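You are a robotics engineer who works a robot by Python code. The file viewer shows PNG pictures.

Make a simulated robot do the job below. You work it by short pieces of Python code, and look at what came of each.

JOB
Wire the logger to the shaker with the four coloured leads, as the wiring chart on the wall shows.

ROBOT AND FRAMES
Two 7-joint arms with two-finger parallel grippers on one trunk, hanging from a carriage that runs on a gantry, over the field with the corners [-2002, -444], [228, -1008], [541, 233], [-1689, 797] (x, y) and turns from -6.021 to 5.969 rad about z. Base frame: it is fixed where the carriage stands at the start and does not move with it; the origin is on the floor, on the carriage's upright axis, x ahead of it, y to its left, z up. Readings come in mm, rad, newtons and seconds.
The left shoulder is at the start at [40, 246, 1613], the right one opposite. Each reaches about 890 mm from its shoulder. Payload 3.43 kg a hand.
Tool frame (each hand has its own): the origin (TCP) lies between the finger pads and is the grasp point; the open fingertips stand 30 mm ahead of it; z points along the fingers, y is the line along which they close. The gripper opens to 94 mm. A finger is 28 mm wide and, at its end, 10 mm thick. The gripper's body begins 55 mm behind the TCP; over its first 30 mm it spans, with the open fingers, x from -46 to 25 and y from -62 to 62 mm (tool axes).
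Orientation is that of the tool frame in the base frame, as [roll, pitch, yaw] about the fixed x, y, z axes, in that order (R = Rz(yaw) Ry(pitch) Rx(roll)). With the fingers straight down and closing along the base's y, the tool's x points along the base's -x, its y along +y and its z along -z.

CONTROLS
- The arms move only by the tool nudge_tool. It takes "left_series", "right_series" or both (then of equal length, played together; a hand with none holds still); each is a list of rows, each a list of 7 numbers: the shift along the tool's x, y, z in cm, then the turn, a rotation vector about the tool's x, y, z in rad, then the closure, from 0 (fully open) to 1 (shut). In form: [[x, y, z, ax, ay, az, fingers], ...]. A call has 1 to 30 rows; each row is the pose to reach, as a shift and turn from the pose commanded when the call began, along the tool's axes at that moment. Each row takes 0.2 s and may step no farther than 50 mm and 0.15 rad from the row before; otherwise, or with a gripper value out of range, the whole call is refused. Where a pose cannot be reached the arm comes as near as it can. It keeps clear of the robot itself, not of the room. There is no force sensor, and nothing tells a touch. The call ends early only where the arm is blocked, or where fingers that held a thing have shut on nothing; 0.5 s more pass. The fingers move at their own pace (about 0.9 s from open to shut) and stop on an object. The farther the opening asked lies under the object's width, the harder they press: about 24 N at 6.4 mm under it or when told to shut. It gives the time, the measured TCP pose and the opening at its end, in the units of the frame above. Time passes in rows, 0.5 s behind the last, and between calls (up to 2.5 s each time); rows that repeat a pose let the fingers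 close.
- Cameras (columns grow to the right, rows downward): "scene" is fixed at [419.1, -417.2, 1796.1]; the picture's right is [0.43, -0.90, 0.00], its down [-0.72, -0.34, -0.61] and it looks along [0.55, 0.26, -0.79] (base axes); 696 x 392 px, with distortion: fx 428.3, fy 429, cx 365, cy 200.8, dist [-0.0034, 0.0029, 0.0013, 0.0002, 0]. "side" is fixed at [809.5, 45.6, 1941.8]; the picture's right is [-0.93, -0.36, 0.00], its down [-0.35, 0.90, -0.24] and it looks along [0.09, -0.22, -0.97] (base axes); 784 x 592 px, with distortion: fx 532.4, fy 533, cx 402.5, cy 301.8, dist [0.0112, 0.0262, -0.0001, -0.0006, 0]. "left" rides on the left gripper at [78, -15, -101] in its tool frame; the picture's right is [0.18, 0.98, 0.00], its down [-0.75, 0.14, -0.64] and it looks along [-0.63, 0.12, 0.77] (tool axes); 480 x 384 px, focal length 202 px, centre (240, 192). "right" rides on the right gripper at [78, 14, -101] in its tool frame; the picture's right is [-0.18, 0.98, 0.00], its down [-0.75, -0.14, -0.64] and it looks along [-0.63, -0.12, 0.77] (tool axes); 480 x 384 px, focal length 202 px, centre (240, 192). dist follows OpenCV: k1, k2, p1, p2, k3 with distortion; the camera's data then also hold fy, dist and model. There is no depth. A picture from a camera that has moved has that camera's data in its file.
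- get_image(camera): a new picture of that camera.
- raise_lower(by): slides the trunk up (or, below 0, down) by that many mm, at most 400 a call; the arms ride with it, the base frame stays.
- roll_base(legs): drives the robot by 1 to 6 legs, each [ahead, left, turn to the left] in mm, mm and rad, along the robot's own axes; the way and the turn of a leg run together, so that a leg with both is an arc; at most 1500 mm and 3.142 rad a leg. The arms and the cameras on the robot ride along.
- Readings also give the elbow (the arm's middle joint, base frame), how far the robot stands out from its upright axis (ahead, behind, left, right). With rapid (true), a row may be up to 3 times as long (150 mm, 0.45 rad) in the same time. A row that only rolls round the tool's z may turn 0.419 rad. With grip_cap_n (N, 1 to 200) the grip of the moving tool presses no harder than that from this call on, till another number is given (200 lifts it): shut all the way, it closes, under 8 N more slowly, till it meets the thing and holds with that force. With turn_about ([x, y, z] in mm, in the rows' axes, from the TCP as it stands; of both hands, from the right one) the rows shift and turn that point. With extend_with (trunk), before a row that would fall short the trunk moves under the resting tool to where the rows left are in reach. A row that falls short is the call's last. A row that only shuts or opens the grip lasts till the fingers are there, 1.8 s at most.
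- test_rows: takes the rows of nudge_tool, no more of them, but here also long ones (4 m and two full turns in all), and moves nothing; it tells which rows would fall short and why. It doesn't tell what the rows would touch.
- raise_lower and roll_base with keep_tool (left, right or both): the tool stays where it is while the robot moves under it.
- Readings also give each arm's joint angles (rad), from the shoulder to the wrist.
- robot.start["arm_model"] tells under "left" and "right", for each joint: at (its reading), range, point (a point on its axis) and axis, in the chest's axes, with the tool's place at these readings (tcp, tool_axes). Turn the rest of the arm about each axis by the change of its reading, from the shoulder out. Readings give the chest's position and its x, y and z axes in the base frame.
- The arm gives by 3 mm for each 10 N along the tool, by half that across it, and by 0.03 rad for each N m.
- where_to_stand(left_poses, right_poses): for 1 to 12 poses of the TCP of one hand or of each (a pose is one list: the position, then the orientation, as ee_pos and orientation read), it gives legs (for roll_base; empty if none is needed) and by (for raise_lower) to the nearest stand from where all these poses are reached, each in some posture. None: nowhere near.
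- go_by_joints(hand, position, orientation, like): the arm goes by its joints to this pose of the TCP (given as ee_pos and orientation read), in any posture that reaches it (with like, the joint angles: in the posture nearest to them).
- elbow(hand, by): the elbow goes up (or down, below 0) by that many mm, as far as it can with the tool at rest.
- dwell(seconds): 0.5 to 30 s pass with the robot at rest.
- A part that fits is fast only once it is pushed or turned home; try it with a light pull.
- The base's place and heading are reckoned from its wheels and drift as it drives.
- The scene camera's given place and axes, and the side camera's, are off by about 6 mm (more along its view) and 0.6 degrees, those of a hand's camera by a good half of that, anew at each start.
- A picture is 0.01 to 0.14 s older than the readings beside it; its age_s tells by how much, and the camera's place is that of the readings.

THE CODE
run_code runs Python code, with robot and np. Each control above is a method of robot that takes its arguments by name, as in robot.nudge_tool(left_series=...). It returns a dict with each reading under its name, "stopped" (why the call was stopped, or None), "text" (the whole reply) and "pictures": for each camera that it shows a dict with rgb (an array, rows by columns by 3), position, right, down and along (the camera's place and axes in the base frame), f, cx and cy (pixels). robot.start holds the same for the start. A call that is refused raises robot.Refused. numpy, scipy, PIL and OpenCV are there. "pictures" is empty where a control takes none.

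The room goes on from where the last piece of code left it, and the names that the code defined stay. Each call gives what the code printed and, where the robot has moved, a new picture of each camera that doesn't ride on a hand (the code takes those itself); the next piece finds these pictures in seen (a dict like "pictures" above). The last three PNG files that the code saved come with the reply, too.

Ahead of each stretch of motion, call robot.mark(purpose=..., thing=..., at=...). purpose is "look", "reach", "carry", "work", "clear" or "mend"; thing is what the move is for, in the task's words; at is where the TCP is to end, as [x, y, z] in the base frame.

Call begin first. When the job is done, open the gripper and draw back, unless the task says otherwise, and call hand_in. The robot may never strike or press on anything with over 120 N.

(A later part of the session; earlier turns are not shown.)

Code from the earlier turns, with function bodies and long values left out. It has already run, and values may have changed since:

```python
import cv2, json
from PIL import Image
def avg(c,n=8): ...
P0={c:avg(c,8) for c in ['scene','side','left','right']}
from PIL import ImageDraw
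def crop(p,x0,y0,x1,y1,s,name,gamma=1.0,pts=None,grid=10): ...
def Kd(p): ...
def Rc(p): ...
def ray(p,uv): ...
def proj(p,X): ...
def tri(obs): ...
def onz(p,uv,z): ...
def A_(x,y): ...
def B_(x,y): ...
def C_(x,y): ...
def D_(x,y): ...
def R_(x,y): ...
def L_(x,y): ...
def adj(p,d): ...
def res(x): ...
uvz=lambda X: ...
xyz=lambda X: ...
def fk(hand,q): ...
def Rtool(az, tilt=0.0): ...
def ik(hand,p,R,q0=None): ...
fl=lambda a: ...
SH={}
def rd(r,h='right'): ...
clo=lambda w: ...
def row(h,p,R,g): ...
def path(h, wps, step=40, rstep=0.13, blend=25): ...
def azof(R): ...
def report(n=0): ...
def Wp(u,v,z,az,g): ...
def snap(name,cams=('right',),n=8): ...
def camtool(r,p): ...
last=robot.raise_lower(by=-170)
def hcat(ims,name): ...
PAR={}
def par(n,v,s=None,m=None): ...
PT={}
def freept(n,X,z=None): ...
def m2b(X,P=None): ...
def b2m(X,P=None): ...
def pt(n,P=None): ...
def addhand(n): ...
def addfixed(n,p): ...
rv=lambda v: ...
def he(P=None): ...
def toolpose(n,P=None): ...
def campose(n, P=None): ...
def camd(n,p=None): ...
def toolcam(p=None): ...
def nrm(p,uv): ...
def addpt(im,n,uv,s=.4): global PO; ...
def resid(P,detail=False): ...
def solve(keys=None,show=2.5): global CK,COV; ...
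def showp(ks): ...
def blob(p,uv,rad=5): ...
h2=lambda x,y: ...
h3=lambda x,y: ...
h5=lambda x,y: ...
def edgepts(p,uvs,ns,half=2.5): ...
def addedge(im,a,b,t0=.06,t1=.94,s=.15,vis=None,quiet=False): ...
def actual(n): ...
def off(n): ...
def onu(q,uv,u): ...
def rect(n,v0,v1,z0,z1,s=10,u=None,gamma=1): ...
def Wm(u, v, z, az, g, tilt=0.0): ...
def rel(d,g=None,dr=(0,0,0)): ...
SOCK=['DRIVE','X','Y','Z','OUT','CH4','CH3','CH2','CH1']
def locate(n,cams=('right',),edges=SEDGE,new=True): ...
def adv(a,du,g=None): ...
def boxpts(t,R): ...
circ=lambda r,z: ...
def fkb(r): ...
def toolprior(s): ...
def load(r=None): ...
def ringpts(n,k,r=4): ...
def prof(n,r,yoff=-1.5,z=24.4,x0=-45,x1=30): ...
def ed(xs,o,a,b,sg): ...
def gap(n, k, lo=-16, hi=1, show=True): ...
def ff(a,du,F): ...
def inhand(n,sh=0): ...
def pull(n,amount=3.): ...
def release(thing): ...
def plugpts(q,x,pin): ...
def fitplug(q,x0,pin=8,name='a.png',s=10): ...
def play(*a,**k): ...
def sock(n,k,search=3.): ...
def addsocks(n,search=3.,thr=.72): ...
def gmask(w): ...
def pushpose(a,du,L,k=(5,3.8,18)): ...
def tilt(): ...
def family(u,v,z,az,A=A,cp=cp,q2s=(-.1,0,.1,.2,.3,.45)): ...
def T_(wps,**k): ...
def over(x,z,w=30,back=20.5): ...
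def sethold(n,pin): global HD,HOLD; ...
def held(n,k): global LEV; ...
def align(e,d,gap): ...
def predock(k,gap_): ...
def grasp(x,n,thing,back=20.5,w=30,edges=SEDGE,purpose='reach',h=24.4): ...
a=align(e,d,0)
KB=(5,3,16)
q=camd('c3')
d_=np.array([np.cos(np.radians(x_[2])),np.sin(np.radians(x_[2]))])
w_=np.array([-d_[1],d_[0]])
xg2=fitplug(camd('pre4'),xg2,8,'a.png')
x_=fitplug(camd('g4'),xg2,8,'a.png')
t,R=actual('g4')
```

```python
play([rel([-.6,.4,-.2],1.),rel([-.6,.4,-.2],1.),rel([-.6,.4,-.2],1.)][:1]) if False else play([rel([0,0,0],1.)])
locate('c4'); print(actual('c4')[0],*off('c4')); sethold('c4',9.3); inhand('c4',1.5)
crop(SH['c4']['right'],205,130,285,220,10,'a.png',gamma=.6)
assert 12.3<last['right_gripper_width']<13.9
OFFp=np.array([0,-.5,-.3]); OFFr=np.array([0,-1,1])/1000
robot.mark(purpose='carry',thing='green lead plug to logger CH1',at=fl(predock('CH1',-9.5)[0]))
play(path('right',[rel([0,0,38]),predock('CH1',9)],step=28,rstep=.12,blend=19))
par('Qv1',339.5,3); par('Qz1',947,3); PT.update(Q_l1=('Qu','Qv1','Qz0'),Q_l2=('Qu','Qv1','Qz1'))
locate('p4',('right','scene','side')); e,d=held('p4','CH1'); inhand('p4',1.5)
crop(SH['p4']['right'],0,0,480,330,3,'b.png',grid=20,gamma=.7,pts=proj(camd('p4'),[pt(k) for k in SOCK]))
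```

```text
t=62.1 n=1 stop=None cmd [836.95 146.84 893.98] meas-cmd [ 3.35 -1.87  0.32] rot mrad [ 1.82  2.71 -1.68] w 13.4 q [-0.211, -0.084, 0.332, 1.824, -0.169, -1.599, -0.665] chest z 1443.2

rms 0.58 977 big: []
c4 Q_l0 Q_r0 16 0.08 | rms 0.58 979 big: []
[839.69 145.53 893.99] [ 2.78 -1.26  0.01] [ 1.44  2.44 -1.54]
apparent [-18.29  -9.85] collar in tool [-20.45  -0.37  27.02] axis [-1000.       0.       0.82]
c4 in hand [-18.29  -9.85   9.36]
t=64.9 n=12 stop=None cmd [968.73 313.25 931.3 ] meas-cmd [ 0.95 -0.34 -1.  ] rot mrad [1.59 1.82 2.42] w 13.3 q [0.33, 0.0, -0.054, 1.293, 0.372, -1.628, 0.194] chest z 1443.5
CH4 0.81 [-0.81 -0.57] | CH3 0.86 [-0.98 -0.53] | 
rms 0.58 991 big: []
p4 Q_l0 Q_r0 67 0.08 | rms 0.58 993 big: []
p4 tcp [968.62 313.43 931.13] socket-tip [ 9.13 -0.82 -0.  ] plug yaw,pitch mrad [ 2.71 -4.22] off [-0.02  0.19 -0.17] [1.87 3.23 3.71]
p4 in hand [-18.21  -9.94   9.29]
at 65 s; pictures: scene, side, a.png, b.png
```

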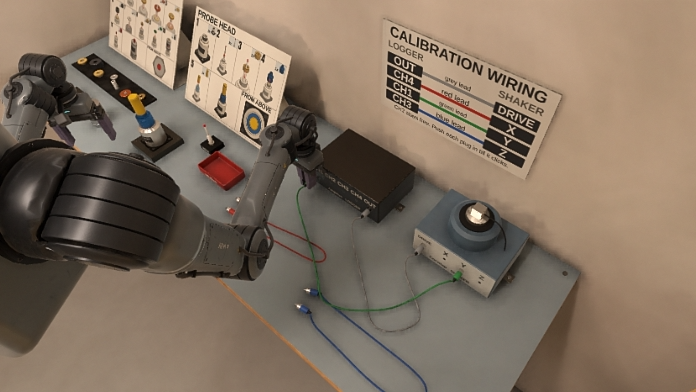

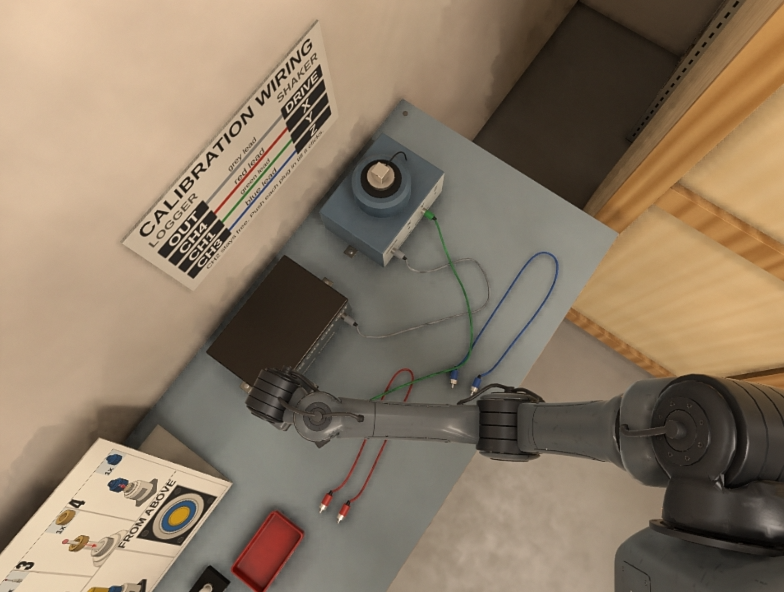

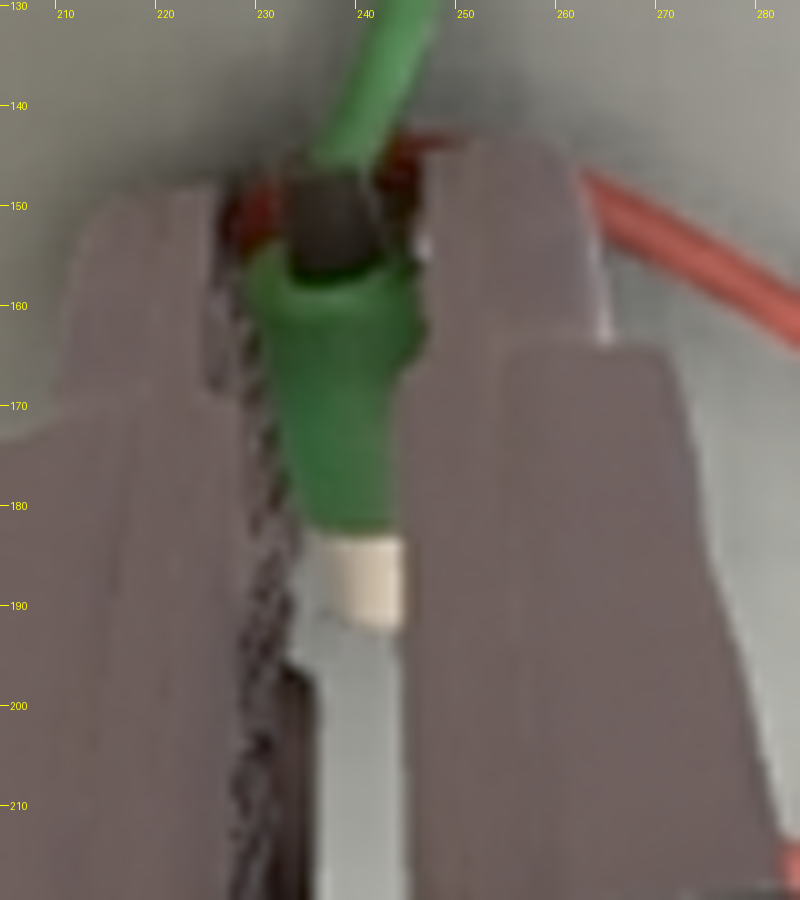

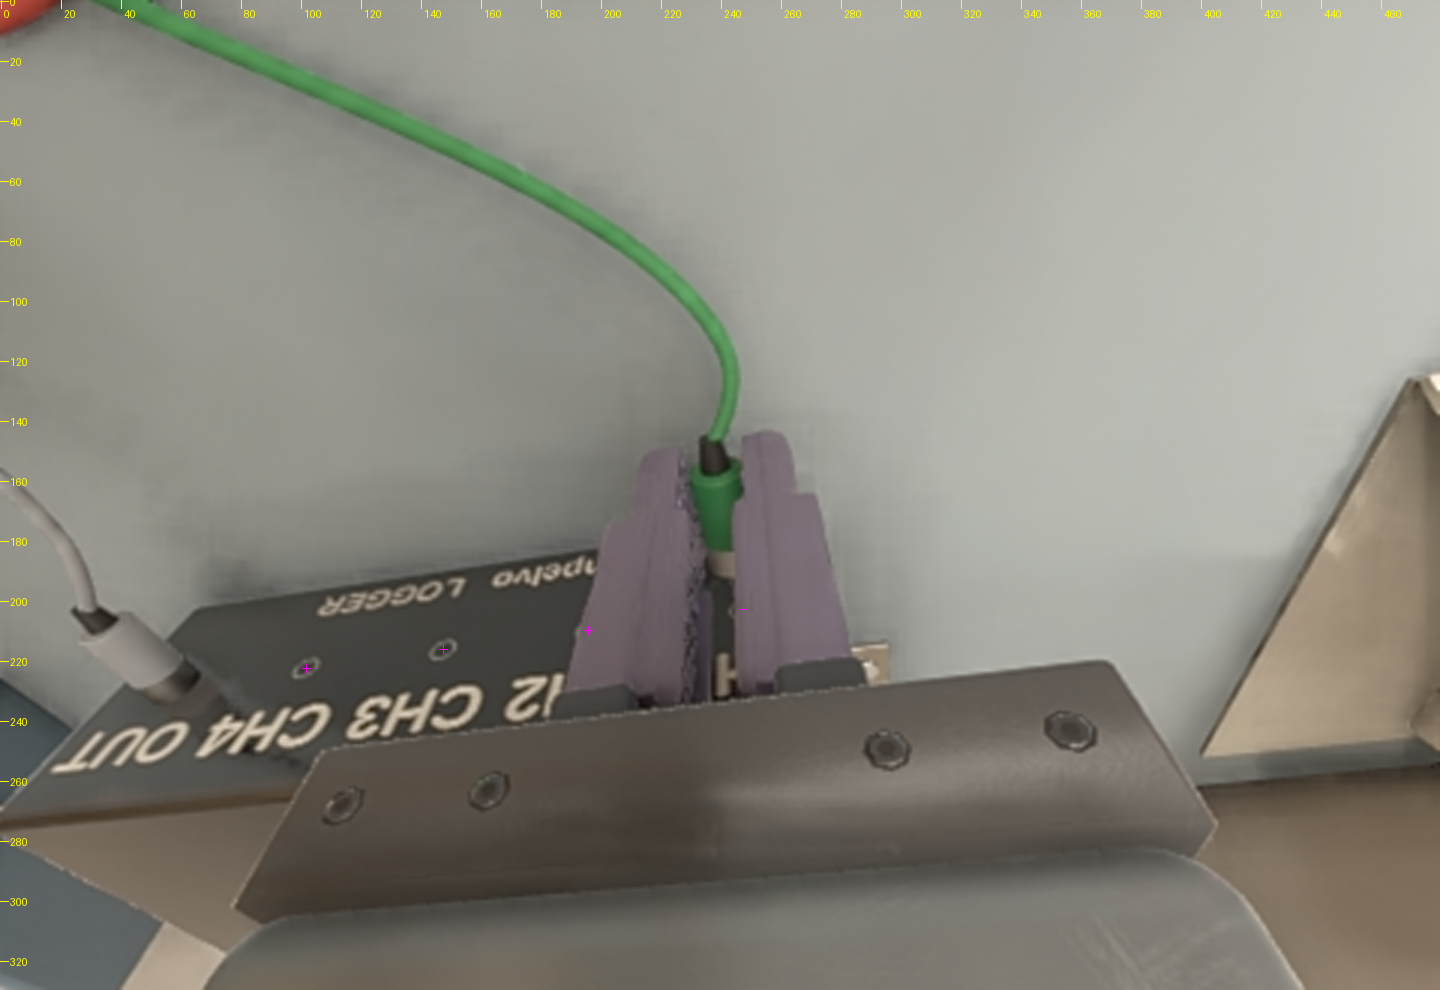

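```python
solve(show=3); showp('vOUT vCH4 vCH3 vCH2 vCH1 Ku Kz Hu Hz zp psi he0 he1 he2'); sethold('c4',9.3)
e,d=held('p4','CH1')
robot.mark(purpose='work',thing='push green plug home in logger CH1',at=fl(predock('CH1',-9.5)[0]))
play(path('right',[align(e*[1,.7,.6],d*[1,.5,.5],2.2)],step=10))
locate('q4'); e,d=held('q4','CH1'); STp,STr=off('q4')
hcat([crop(SH[n]['right'],228,175,260,220,20,None,gamma=.5,pts=ringpts(n,'CH1',3.95)) for n in('p4','q4')],'c.png')
```

```text
rms 0.56 993 big: []
vOUT=127.72(0.34) vCH4=173.64(0.27) vCH3=219.78(0.32) vCH2=265.98(0.39) vCH1=312.19(0.49) Ku=1007.29(0.28) Kz=904.26(0.46) Hu=1007.51(0.24) Hz=904.08(0.44) zp=867.20(0.57) psi=0.0003(0.0012) he0=2.32(0.25) he1=0.62(0.14) he2=1.29(0.42)
apparent [-18.31  -9.86] collar in tool [-20.35  -0.35  26.89] axis [-1000.       0.       0.85]
p4 tcp [968.78 312.87 931.14] socket-tip [ 8.95 -0.8   0.12] plug yaw,pitch mrad [ 2.18 -4.1 ] off [-0.04 -0.38 -0.17] [1.79 3.08 3.76]
t=65.8 n=2 stop=None cmd [975.42 312.7  931.31] meas-cmd [ 1.22 -1.23  0.29] rot mrad [2.59 3.87 4.97] w 13.3 q [0.351, 0.0, -0.042, 1.267, 0.365, -1.621, 0.188] chest z 1443.5
CH4 0.79 [-0.18  0.25] | CH3 0.85 [-0.45  0.4 ] | 
rms 0.56 1003 big: []
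q4 Q_l0 Q_r0 62 0.11 | rms 0.56 1005 big: []
q4 tcp [976.2  312.92 931.75] socket-tip [ 1.52 -0.9  -0.51] plug yaw,pitch mrad [ 3.26 -3.78] off [0.69 0.21 0.44] [2.38 4.81 5.39]
at 66 s; pictures: scene, side, c.png
```

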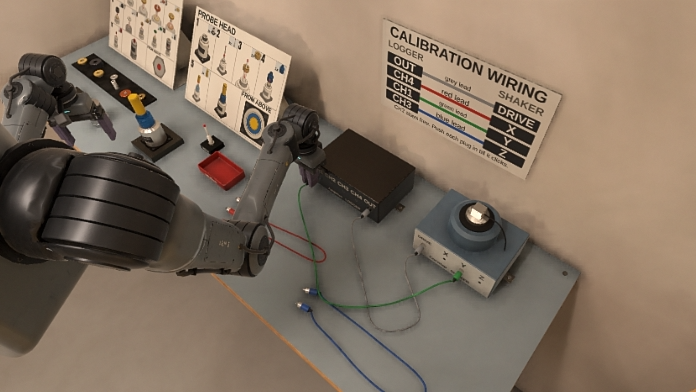

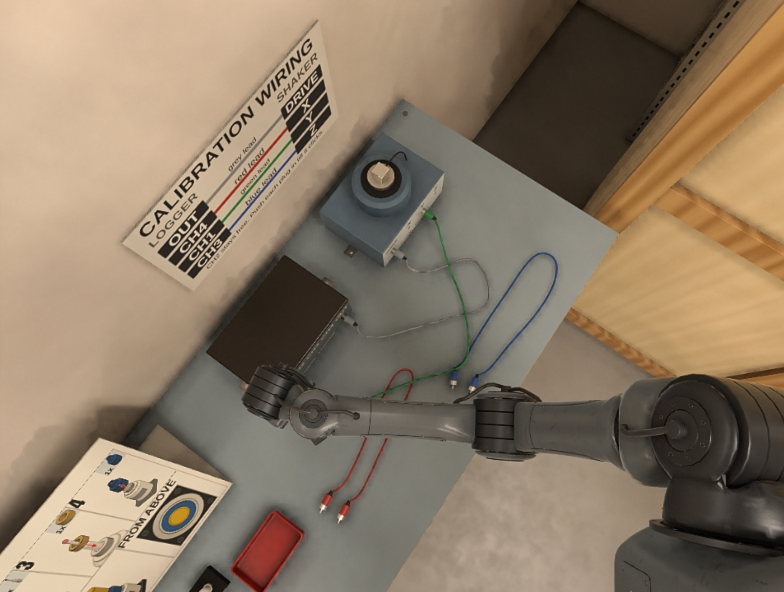

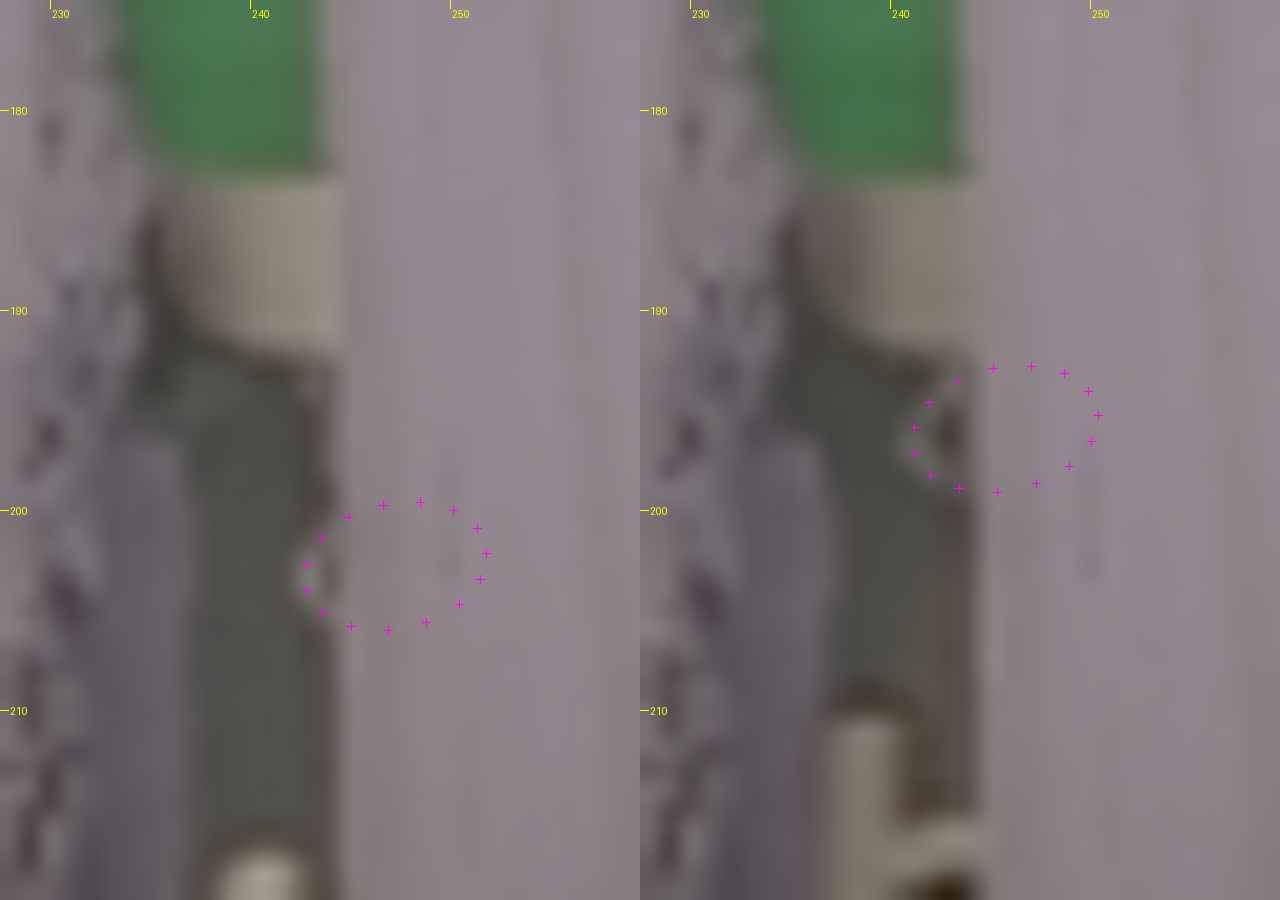

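```python
def insert(k,tag,sh,e,d):
    global a
    a=align(e,d,0)
    play([pushpose(a,-1,0),pushpose(a,3,0)]); load()
    locate('i'+tag); e,d=held('i'+tag,k); inhand('i'+tag,sh); gap('i'+tag,k)
    if tilt()<.55 and e[0]<-2.2:
        play([pushpose(a,*v,KB) for v in[(5,.45),(7.5,.8),(9.9,1.),(9.9,1.4)]]); load()
        n='hh'+tag; locate(n); e,d=held(n,k); inhand(n,sh); gap(n,k)
        hcat([crop(SH[m]['right'],210,135,270,235,10,None,gamma=.6,pts=ringpts(m,k,7)) for m in('i'+tag,n)],'c.png')
    else: print('NOT FREE'); crop(SH['i'+tag]['right'],210,135,270,235,10,'c.png',gamma=.6,pts=ringpts('i'+tag,k,3.9))
insert('CH1','4',1.5,e*[1,1,.6],d)
```

```text
t=67.0 n=2 stop=None cmd [979.84 311.86 930.89] meas-cmd [-0.67 -0.98 -1.59] rot mrad [-4.59  2.68 -2.42] w 13.3 q [0.36, 0.005, -0.049, 1.251, 0.37, -1.614, 0.197] chest z 1443.5
chest shift [-0.58  0.27  0.3 ] tilt mrad [0.07 0.12]
CH4 0.78 [-0.46 -0.28] | CH3 0.86 [-0.74 -0.33] | 
rms 0.56 1015 big: []
i4 Q_l0 Q_r0 58 0.11 | rms 0.56 1017 big: []
i4 tcp [979.54 312.16 930.62] socket-tip [-1.95  0.33  0.48] plug yaw,pitch mrad [-5.79  1.05] off [-0.39  0.3  -0.27] [-5.19  3.78 -2.04]
i4 in hand [-17.93  -9.66   9.32]
i4 CH1 edges [(-47.35, -7), (-44.95, -6), (-43.6, -6), (-41.55, -7), (-38.25, 13), (-36.75, 4), (-35.45, -10), (-16.35, 3), (-7.95, -8), (-5.95, 4)]
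NOT FREE
at 68 s; pictures: scene, side, c.png
```

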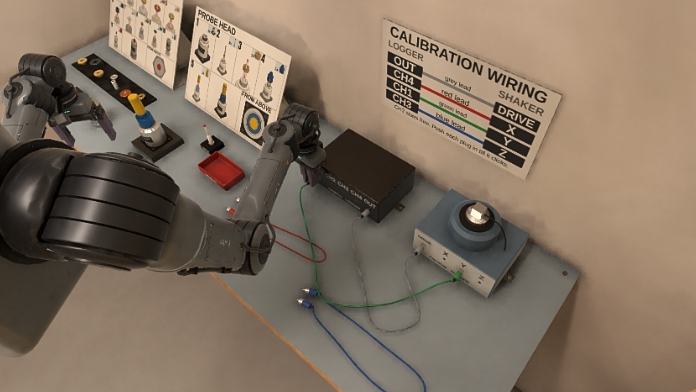

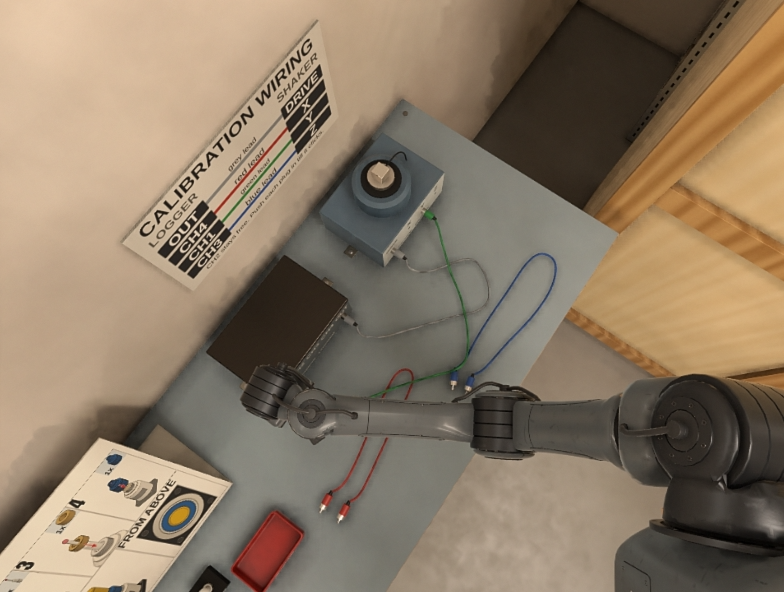

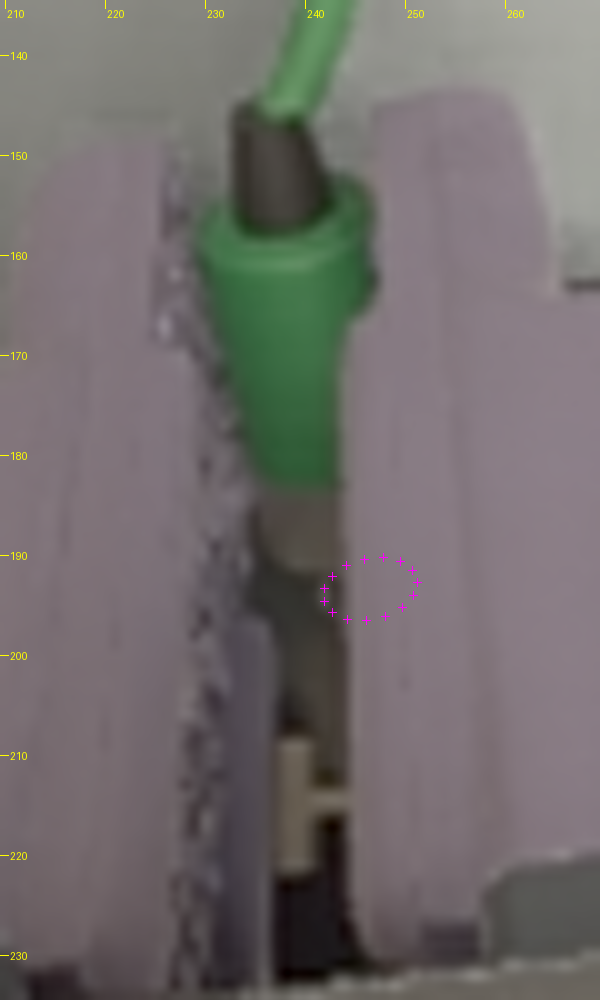

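```python
a=adv(a,.8); STp,STr=off('i4')
play([pushpose(a,*v,KB) for v in[(4,.1),(5.5,.5),(7.5,.8),(9.9,1.),(9.9,1.4)]]); load()
n='hh4';k='CH1'; locate(n); e,d=held(n,k); inhand(n,1.5); gap(n,k)
hcat([crop(SH[m]['right'],210,135,270,235,10,None,gamma=.6,pts=ringpts(m,k,7)) for m in('i4',n)],'c.png')
```

```text
t=69.0 n=5 stop=None cmd [994.54 311.86 935.09] meas-cmd [-7.52  0.59 -3.79] rot mrad [-3.66 23.06  4.54] w 13.3 q [0.384, 0.005, -0.035, 1.22, 0.358, -1.602, 0.188] chest z 1442.6
chest shift [-1.77  0.07 -0.6 ] tilt mrad [ 1.77 -0.07]
CH4 0.83 [ 0.49 -0.07] | CH3 0.87 [ 0.25 -0.13] | 
rms 0.56 1027 big: []
hh4 Q_l0 Q_r0 54 0.1 | rms 0.56 1029 big: []
hh4 tcp [986.99 312.24 931.11] socket-tip [-9.46  0.03 -0.09] plug yaw,pitch mrad [0.67 3.51] off [-7.64  0.38 -3.98] [-4.04 23.7   4.38]
hh4 in hand [-14.97  -9.89   9.31]
hh4 CH1 edges [(-39.95, -7), (-37.4, -7), (-36.0, -5), (-33.85, -5), (-30.45, 12), (-28.9, 5), (-27.6, -9), (-8.35, 7)]
at 69 s; pictures: scene, side, c.png
```

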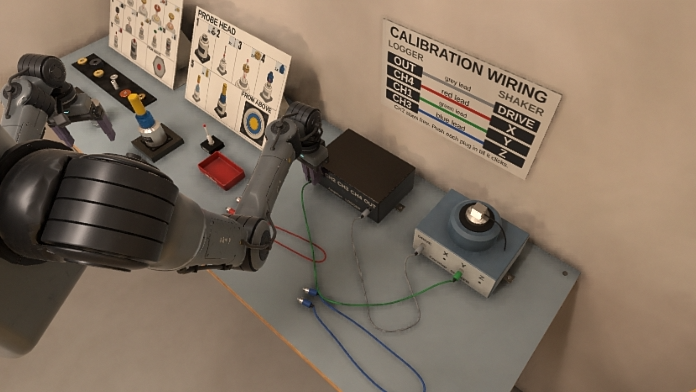

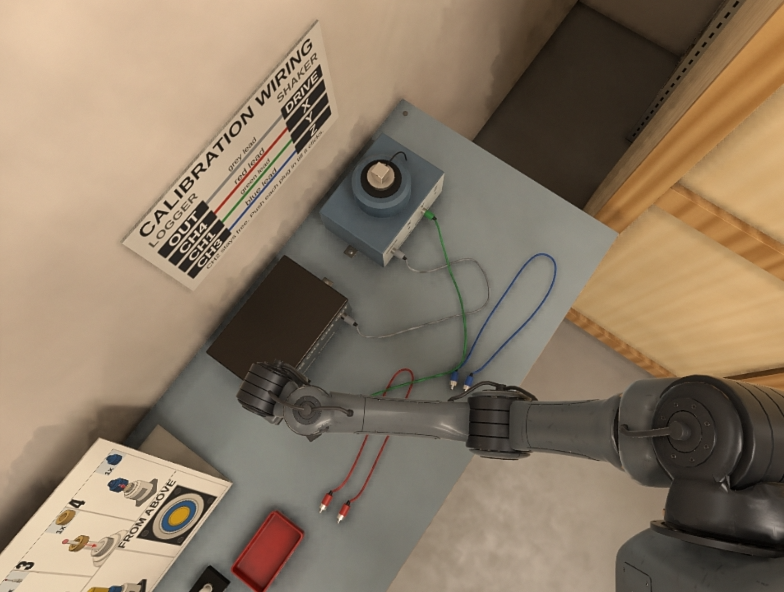

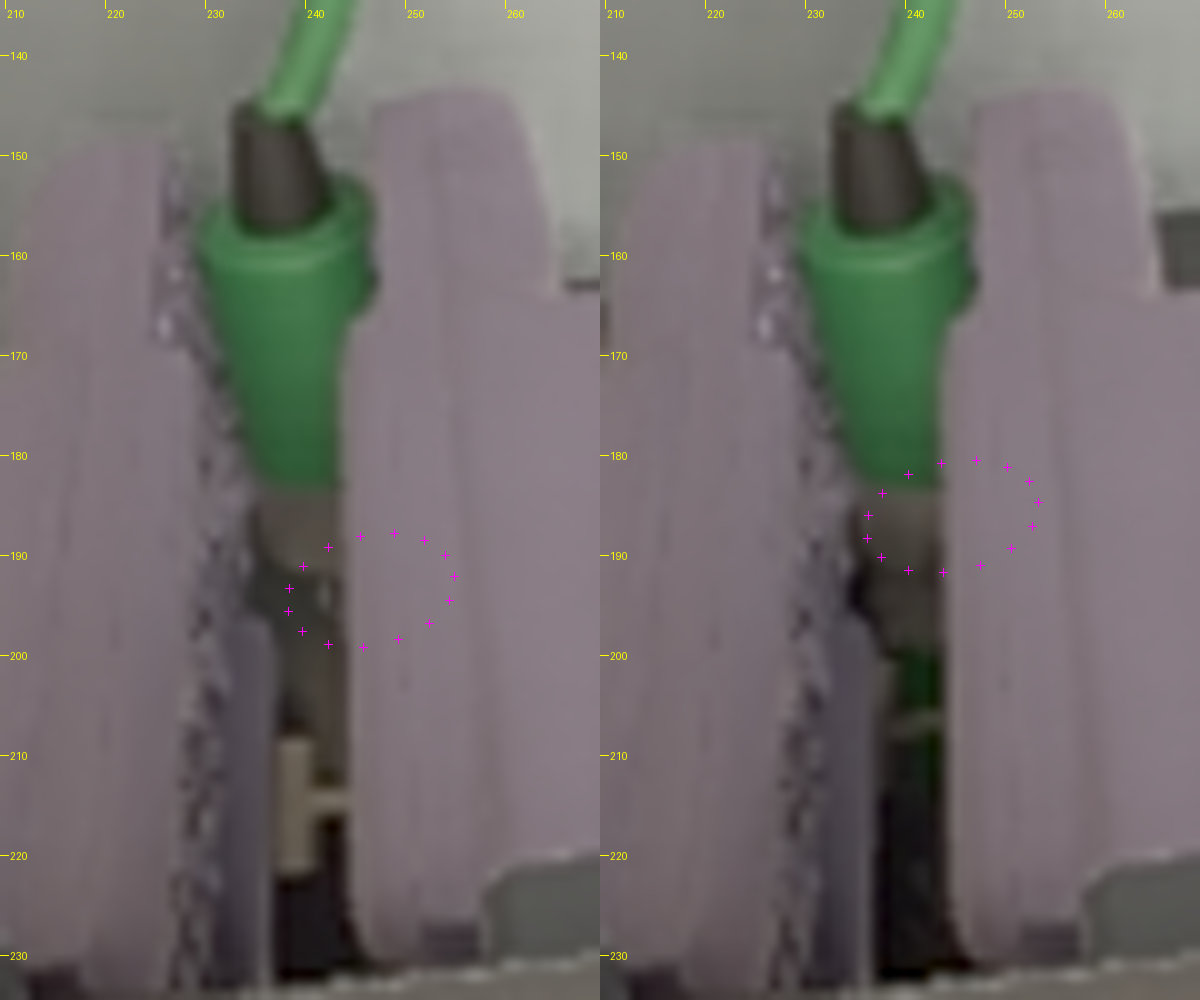

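```python
robot.mark(purpose='work',thing='light pull on the green plug in CH1',at=fl(predock('CH1',-7)[0]))
STr[1]=2.5; STp[0]=0
pull('hh4'); locate('t4',('right','scene','side')); e,d=held('t4','CH1'); gap('t4','CH1'); inhand('t4',1.5)
def topview(q,u0,u1,v0,v1,s=5,z=None,name=None,gamma=.75):
    vv,uu=np.meshgrid(np.arange(v1,v0,-1/s),np.arange(u1,u0,-1/s)); uv=proj(q,np.c_[uu.ravel(),vv.ravel(),np.full(vv.size,z or PAR['zp'])]).reshape(*vv.shape,2).astype(np.float32)
    a=cv2.remap(q['f32'],uv[...,0],uv[...,1],cv2.INTER_CUBIC); im=Image.fromarray((255*(np.clip(a,0,255)/255)**gamma).astype(np.uint8)); d=ImageDraw.Draw(im); st=20 if s>3 else 50
    for v in range(int(v0//st+1)*st,v1,st): d.line([(v1-v)*s,0,(v1-v)*s,8],fill='yellow'); d.text(((v1-v)*s+2,8),str(v),fill='yellow')
    for u in range(int(u0//st+1)*st,u1,st): d.line([0,(u1-u)*s,8,(u1-u)*s],fill='yellow'); d.text((10,(u1-u)*s-5),str(u),fill='yellow')
    if name: im.save(name)
    return im
hcat([topview(camd(c,SH['t4'][c]),690,820,-10,130) for c in('side','scene')],'a.png')
```

```text
t=70.1 n=3 stop=None cmd [983.9  311.86 930.18] meas-cmd [3.22 0.62 1.12] rot mrad [ 2.57 -5.76 -3.39] w 13.3 q [0.374, 0.002, -0.03, 1.232, 0.361, -1.6, 0.188] chest z 1442.7
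chest shift [ 0.24  1.09 -0.5 ] tilt mrad [-0.65 -0.27]
CH4 0.83 [1.09 0.56] | CH3 0.86 [0.68 0.6 ] | 
rms 0.56 1039 big: []
t4 Q_l0 Q_r0 60 0.11 | rms 0.56 1041 big: []
t4 tcp [986.92 312.31 931.14] socket-tip [-9.47 -0.   -0.19] plug yaw,pitch mrad [-6.33  6.02] off [2.94 0.45 0.96] [ 2.32 -6.62 -2.56]
t4 CH1 edges [(-37.55, -9), (-33.6, -6), (-30.55, 10), (-27.7, -8), (-8.35, 6)]
t4 in hand [-14.96  -9.9    9.31]
at 70 s; pictures: scene, side, a.png
```

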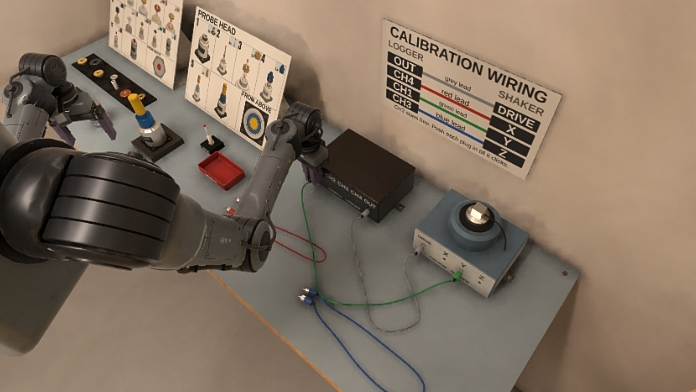

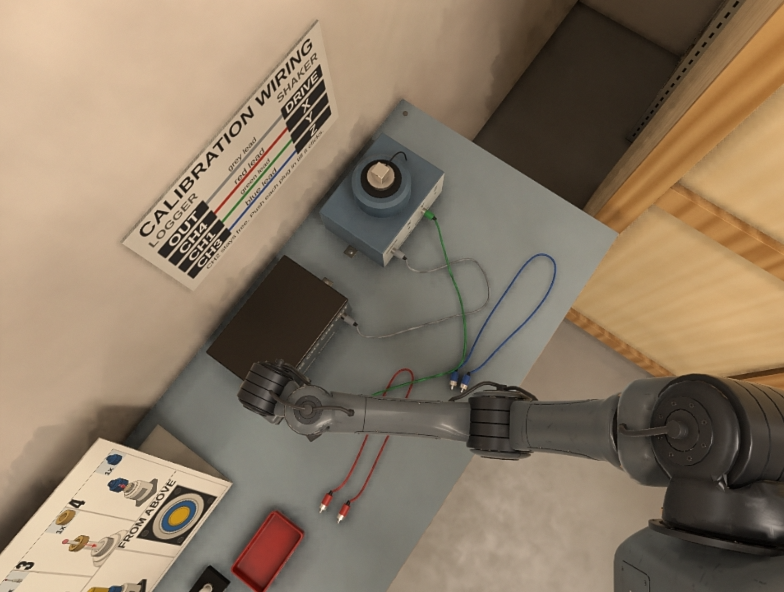

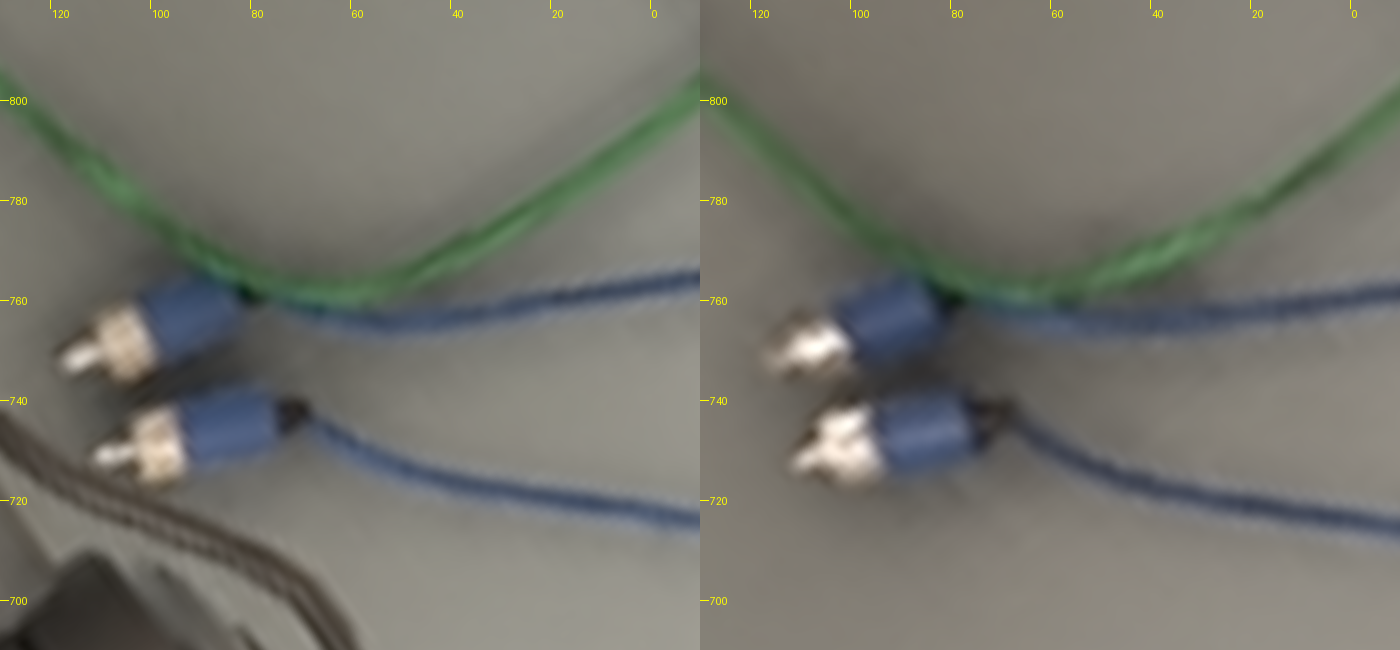

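```python
def x0of(k):
    a_,b_=pt(k+'tail'),pt(k+'tip'); d=(b_-a_)/np.linalg.norm(b_-a_); return np.r_[((a_+b_)/2+12.5*d)[:2],np.degrees(np.arctan2(d[1],d[0]))]
sd=camd('side',SH['t4']['side'])
xr1=fitplug(sd,x0of('r1'),8,None); xr2=fitplug(sd,x0of('r2'),8,None); print(x0of('r1'),x0of('r2'))
release('green plug in CH1'); SOCK.remove('CH1')
TILT=0.; OFFp=np.array([0.3,0,-.3]); OFFr=np.array([0,0,0.])/1000
robot.mark(purpose='reach',thing='red lead, first plug',at=fl(over(xr1,892)[0]))
play(path('right',[rel([-3,0,21]),over(xr1,925,28)],step=38,rstep=.145,blend=11))
locate('pre5',('right','scene','side'),edges=[]); print(actual('pre5')[0],*off('pre5'))
xr1=fitplug(camd('pre5'),xr1,8,'a.png'); xr2=fitplug(camd('pre5'),xr2,8,None)
crop(SH['pre5']['right'],0,0,480,330,3,'b.png',grid=20,gamma=.7)
```

```text
plug collar [826.1  444.01] az 86.2 n 39 rms 0.45
plug collar [787.33 439.23] az 88.1 n 37 rms 0.47
[822.04 444.23  98.28] [783.96 439.16  97.82]
t=71.1 n=1 stop=None cmd [985.4  311.86 930.78] meas-cmd [ 0.51 -0.31  2.12] rot mrad [-1.59 -0.74 -0.4 ] w 30.2 q [0.377, 0.003, -0.037, 1.229, 0.363, -1.609, 0.194] chest z 1443.3
t=74.4 n=13 stop=None cmd [824.34 423.5  925.3 ] meas-cmd [-0.7  -0.95  0.  ] rot mrad [-3.16 -2.4   4.78] w 30.2 q [0.173, -0.07, -0.309, 1.47, -0.199, -1.658, -0.476] chest z 1443.3

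rms 0.56 1047 big: []
rms 0.56 1047 big: []
[824.39 423.35 925.35] [-0.07 -0.2   0.05] [-3.08 -1.74  3.89]
plug collar [821.61 445.4 ] az 97.6 n 47 rms 0.37
plug collar [784.   440.73] az 96.0 n 44 rms 0.27
at 74 s; pictures: scene, side, a.png, b.png
```

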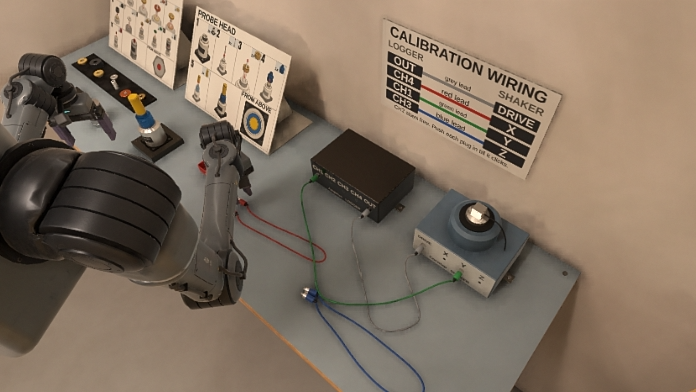

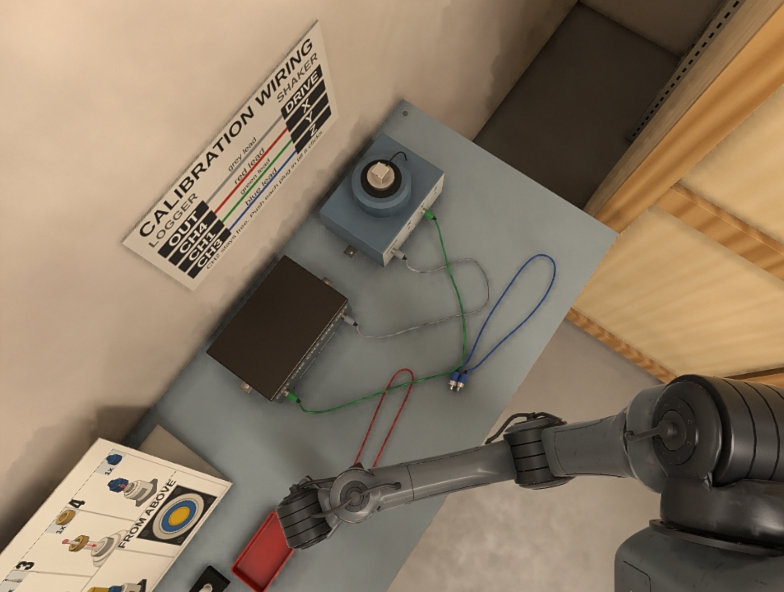

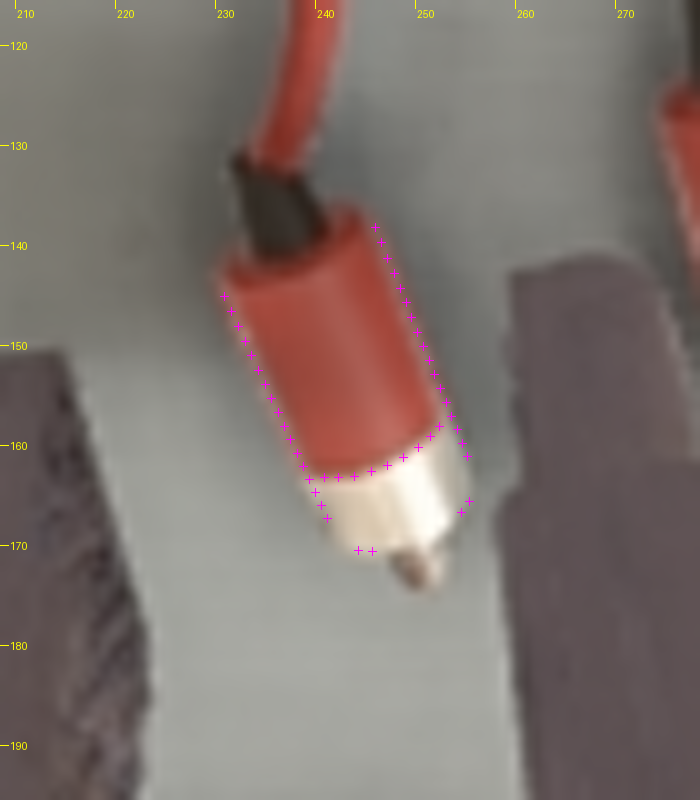

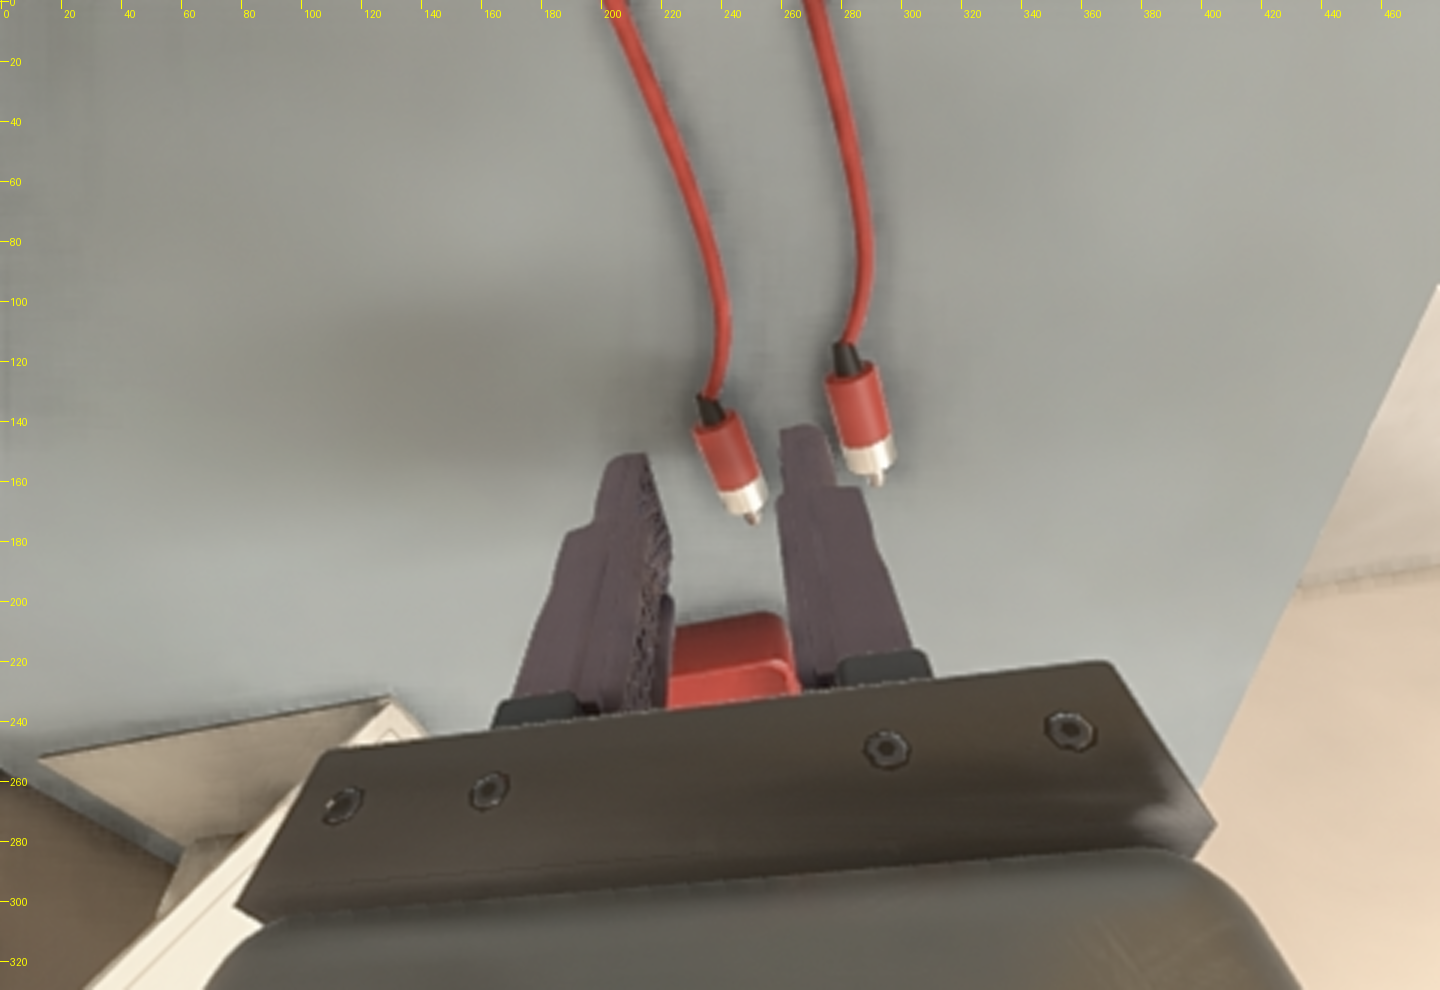

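```python
OFFp=np.array([0,-.2,-.1]); OFFr=np.array([-2,-1,2.])/1000
grasp(xr1,'c5','red lead, first plug',w=26,h=24.8,edges=[]); sethold('c5',9.3); inhand('c5')
print(fitplug(camd('c5'),xr2,8,None),xr2)
assert 12.3<last['right_gripper_width']<13.9
OFFp=np.array([0,0,0]); OFFr=np.array([0,1,1])/1000
robot.mark(purpose='carry',thing='red lead plug to logger CH4',at=fl(predock('CH4',-9.5)[0]))
play(path('right',[rel([0,0,40]),Wm(915,200,940,14,1.),predock('CH4',9)],step=32,rstep=.13,blend=25))
locate('p5',('right','scene','side')); e,d=held('p5','CH4'); inhand('p5')
crop(SH['p5']['right'],0,0,480,330,3,'b.png',grid=20,gamma=.7,pts=proj(camd('p5'),[pt(k) for k in SOCK]))
```

```text
t=76.3 n=5 stop=None cmd [824.19 425.23 892.1 ] meas-cmd [-1.19 -0.57 -0.4 ] rot mrad [ 0.06 -1.33  0.95] w 13.5 q [0.194, -0.061, -0.311, 1.356, -0.281, -1.559, -0.588] chest z 1443.3

rms 0.56 1053 big: []
rms 0.56 1053 big: []
[824.09 426.39 891.78] [-0.23  1.11 -0.32] [-1.   -1.03  1.53]
apparent [-18.82 -10.48] collar in tool [-19.01  -0.02  24.59] axis [-1000.       0.       0.99]
c5 in hand [-18.82 -10.48   9.33]
plug collar [783.77 440.26] az 97.6 n 47 rms 0.26
[783.77 440.26  97.59] [784.   440.73  96.04]
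t=79.9 n=16 stop=None cmd [969.9  173.63 928.84] meas-cmd [-0.26 -0.08  0.96] rot mrad [-2.59 -2.01  2.83] w 13.4 q [0.154, 0.065, 0.218, 1.51, 0.253, -1.674, 0.04] chest z 1443.3
CH3 0.81 [-0.09  0.95] | CH2 0.83 [-0.47  0.84] | 
rms 0.56 1063 big: []
p5 P_l0 P_r0 42 0.11 | p5 P_l P_l0 65 0.06 | p5 Q_l0 Q_r0 101 0.07 | rms 0.56 1069 big: []
p5 tcp [968.72 174.04 930.23] socket-tip [10.18 -0.35 -1.46] plug yaw,pitch mrad [0.42 2.27] off [-1.24  0.4   1.4 ] [-2.56 -1.27  1.41]
p5 in hand [-18.69 -10.39   9.35]
at 80 s; pictures: scene, side, b.png
```

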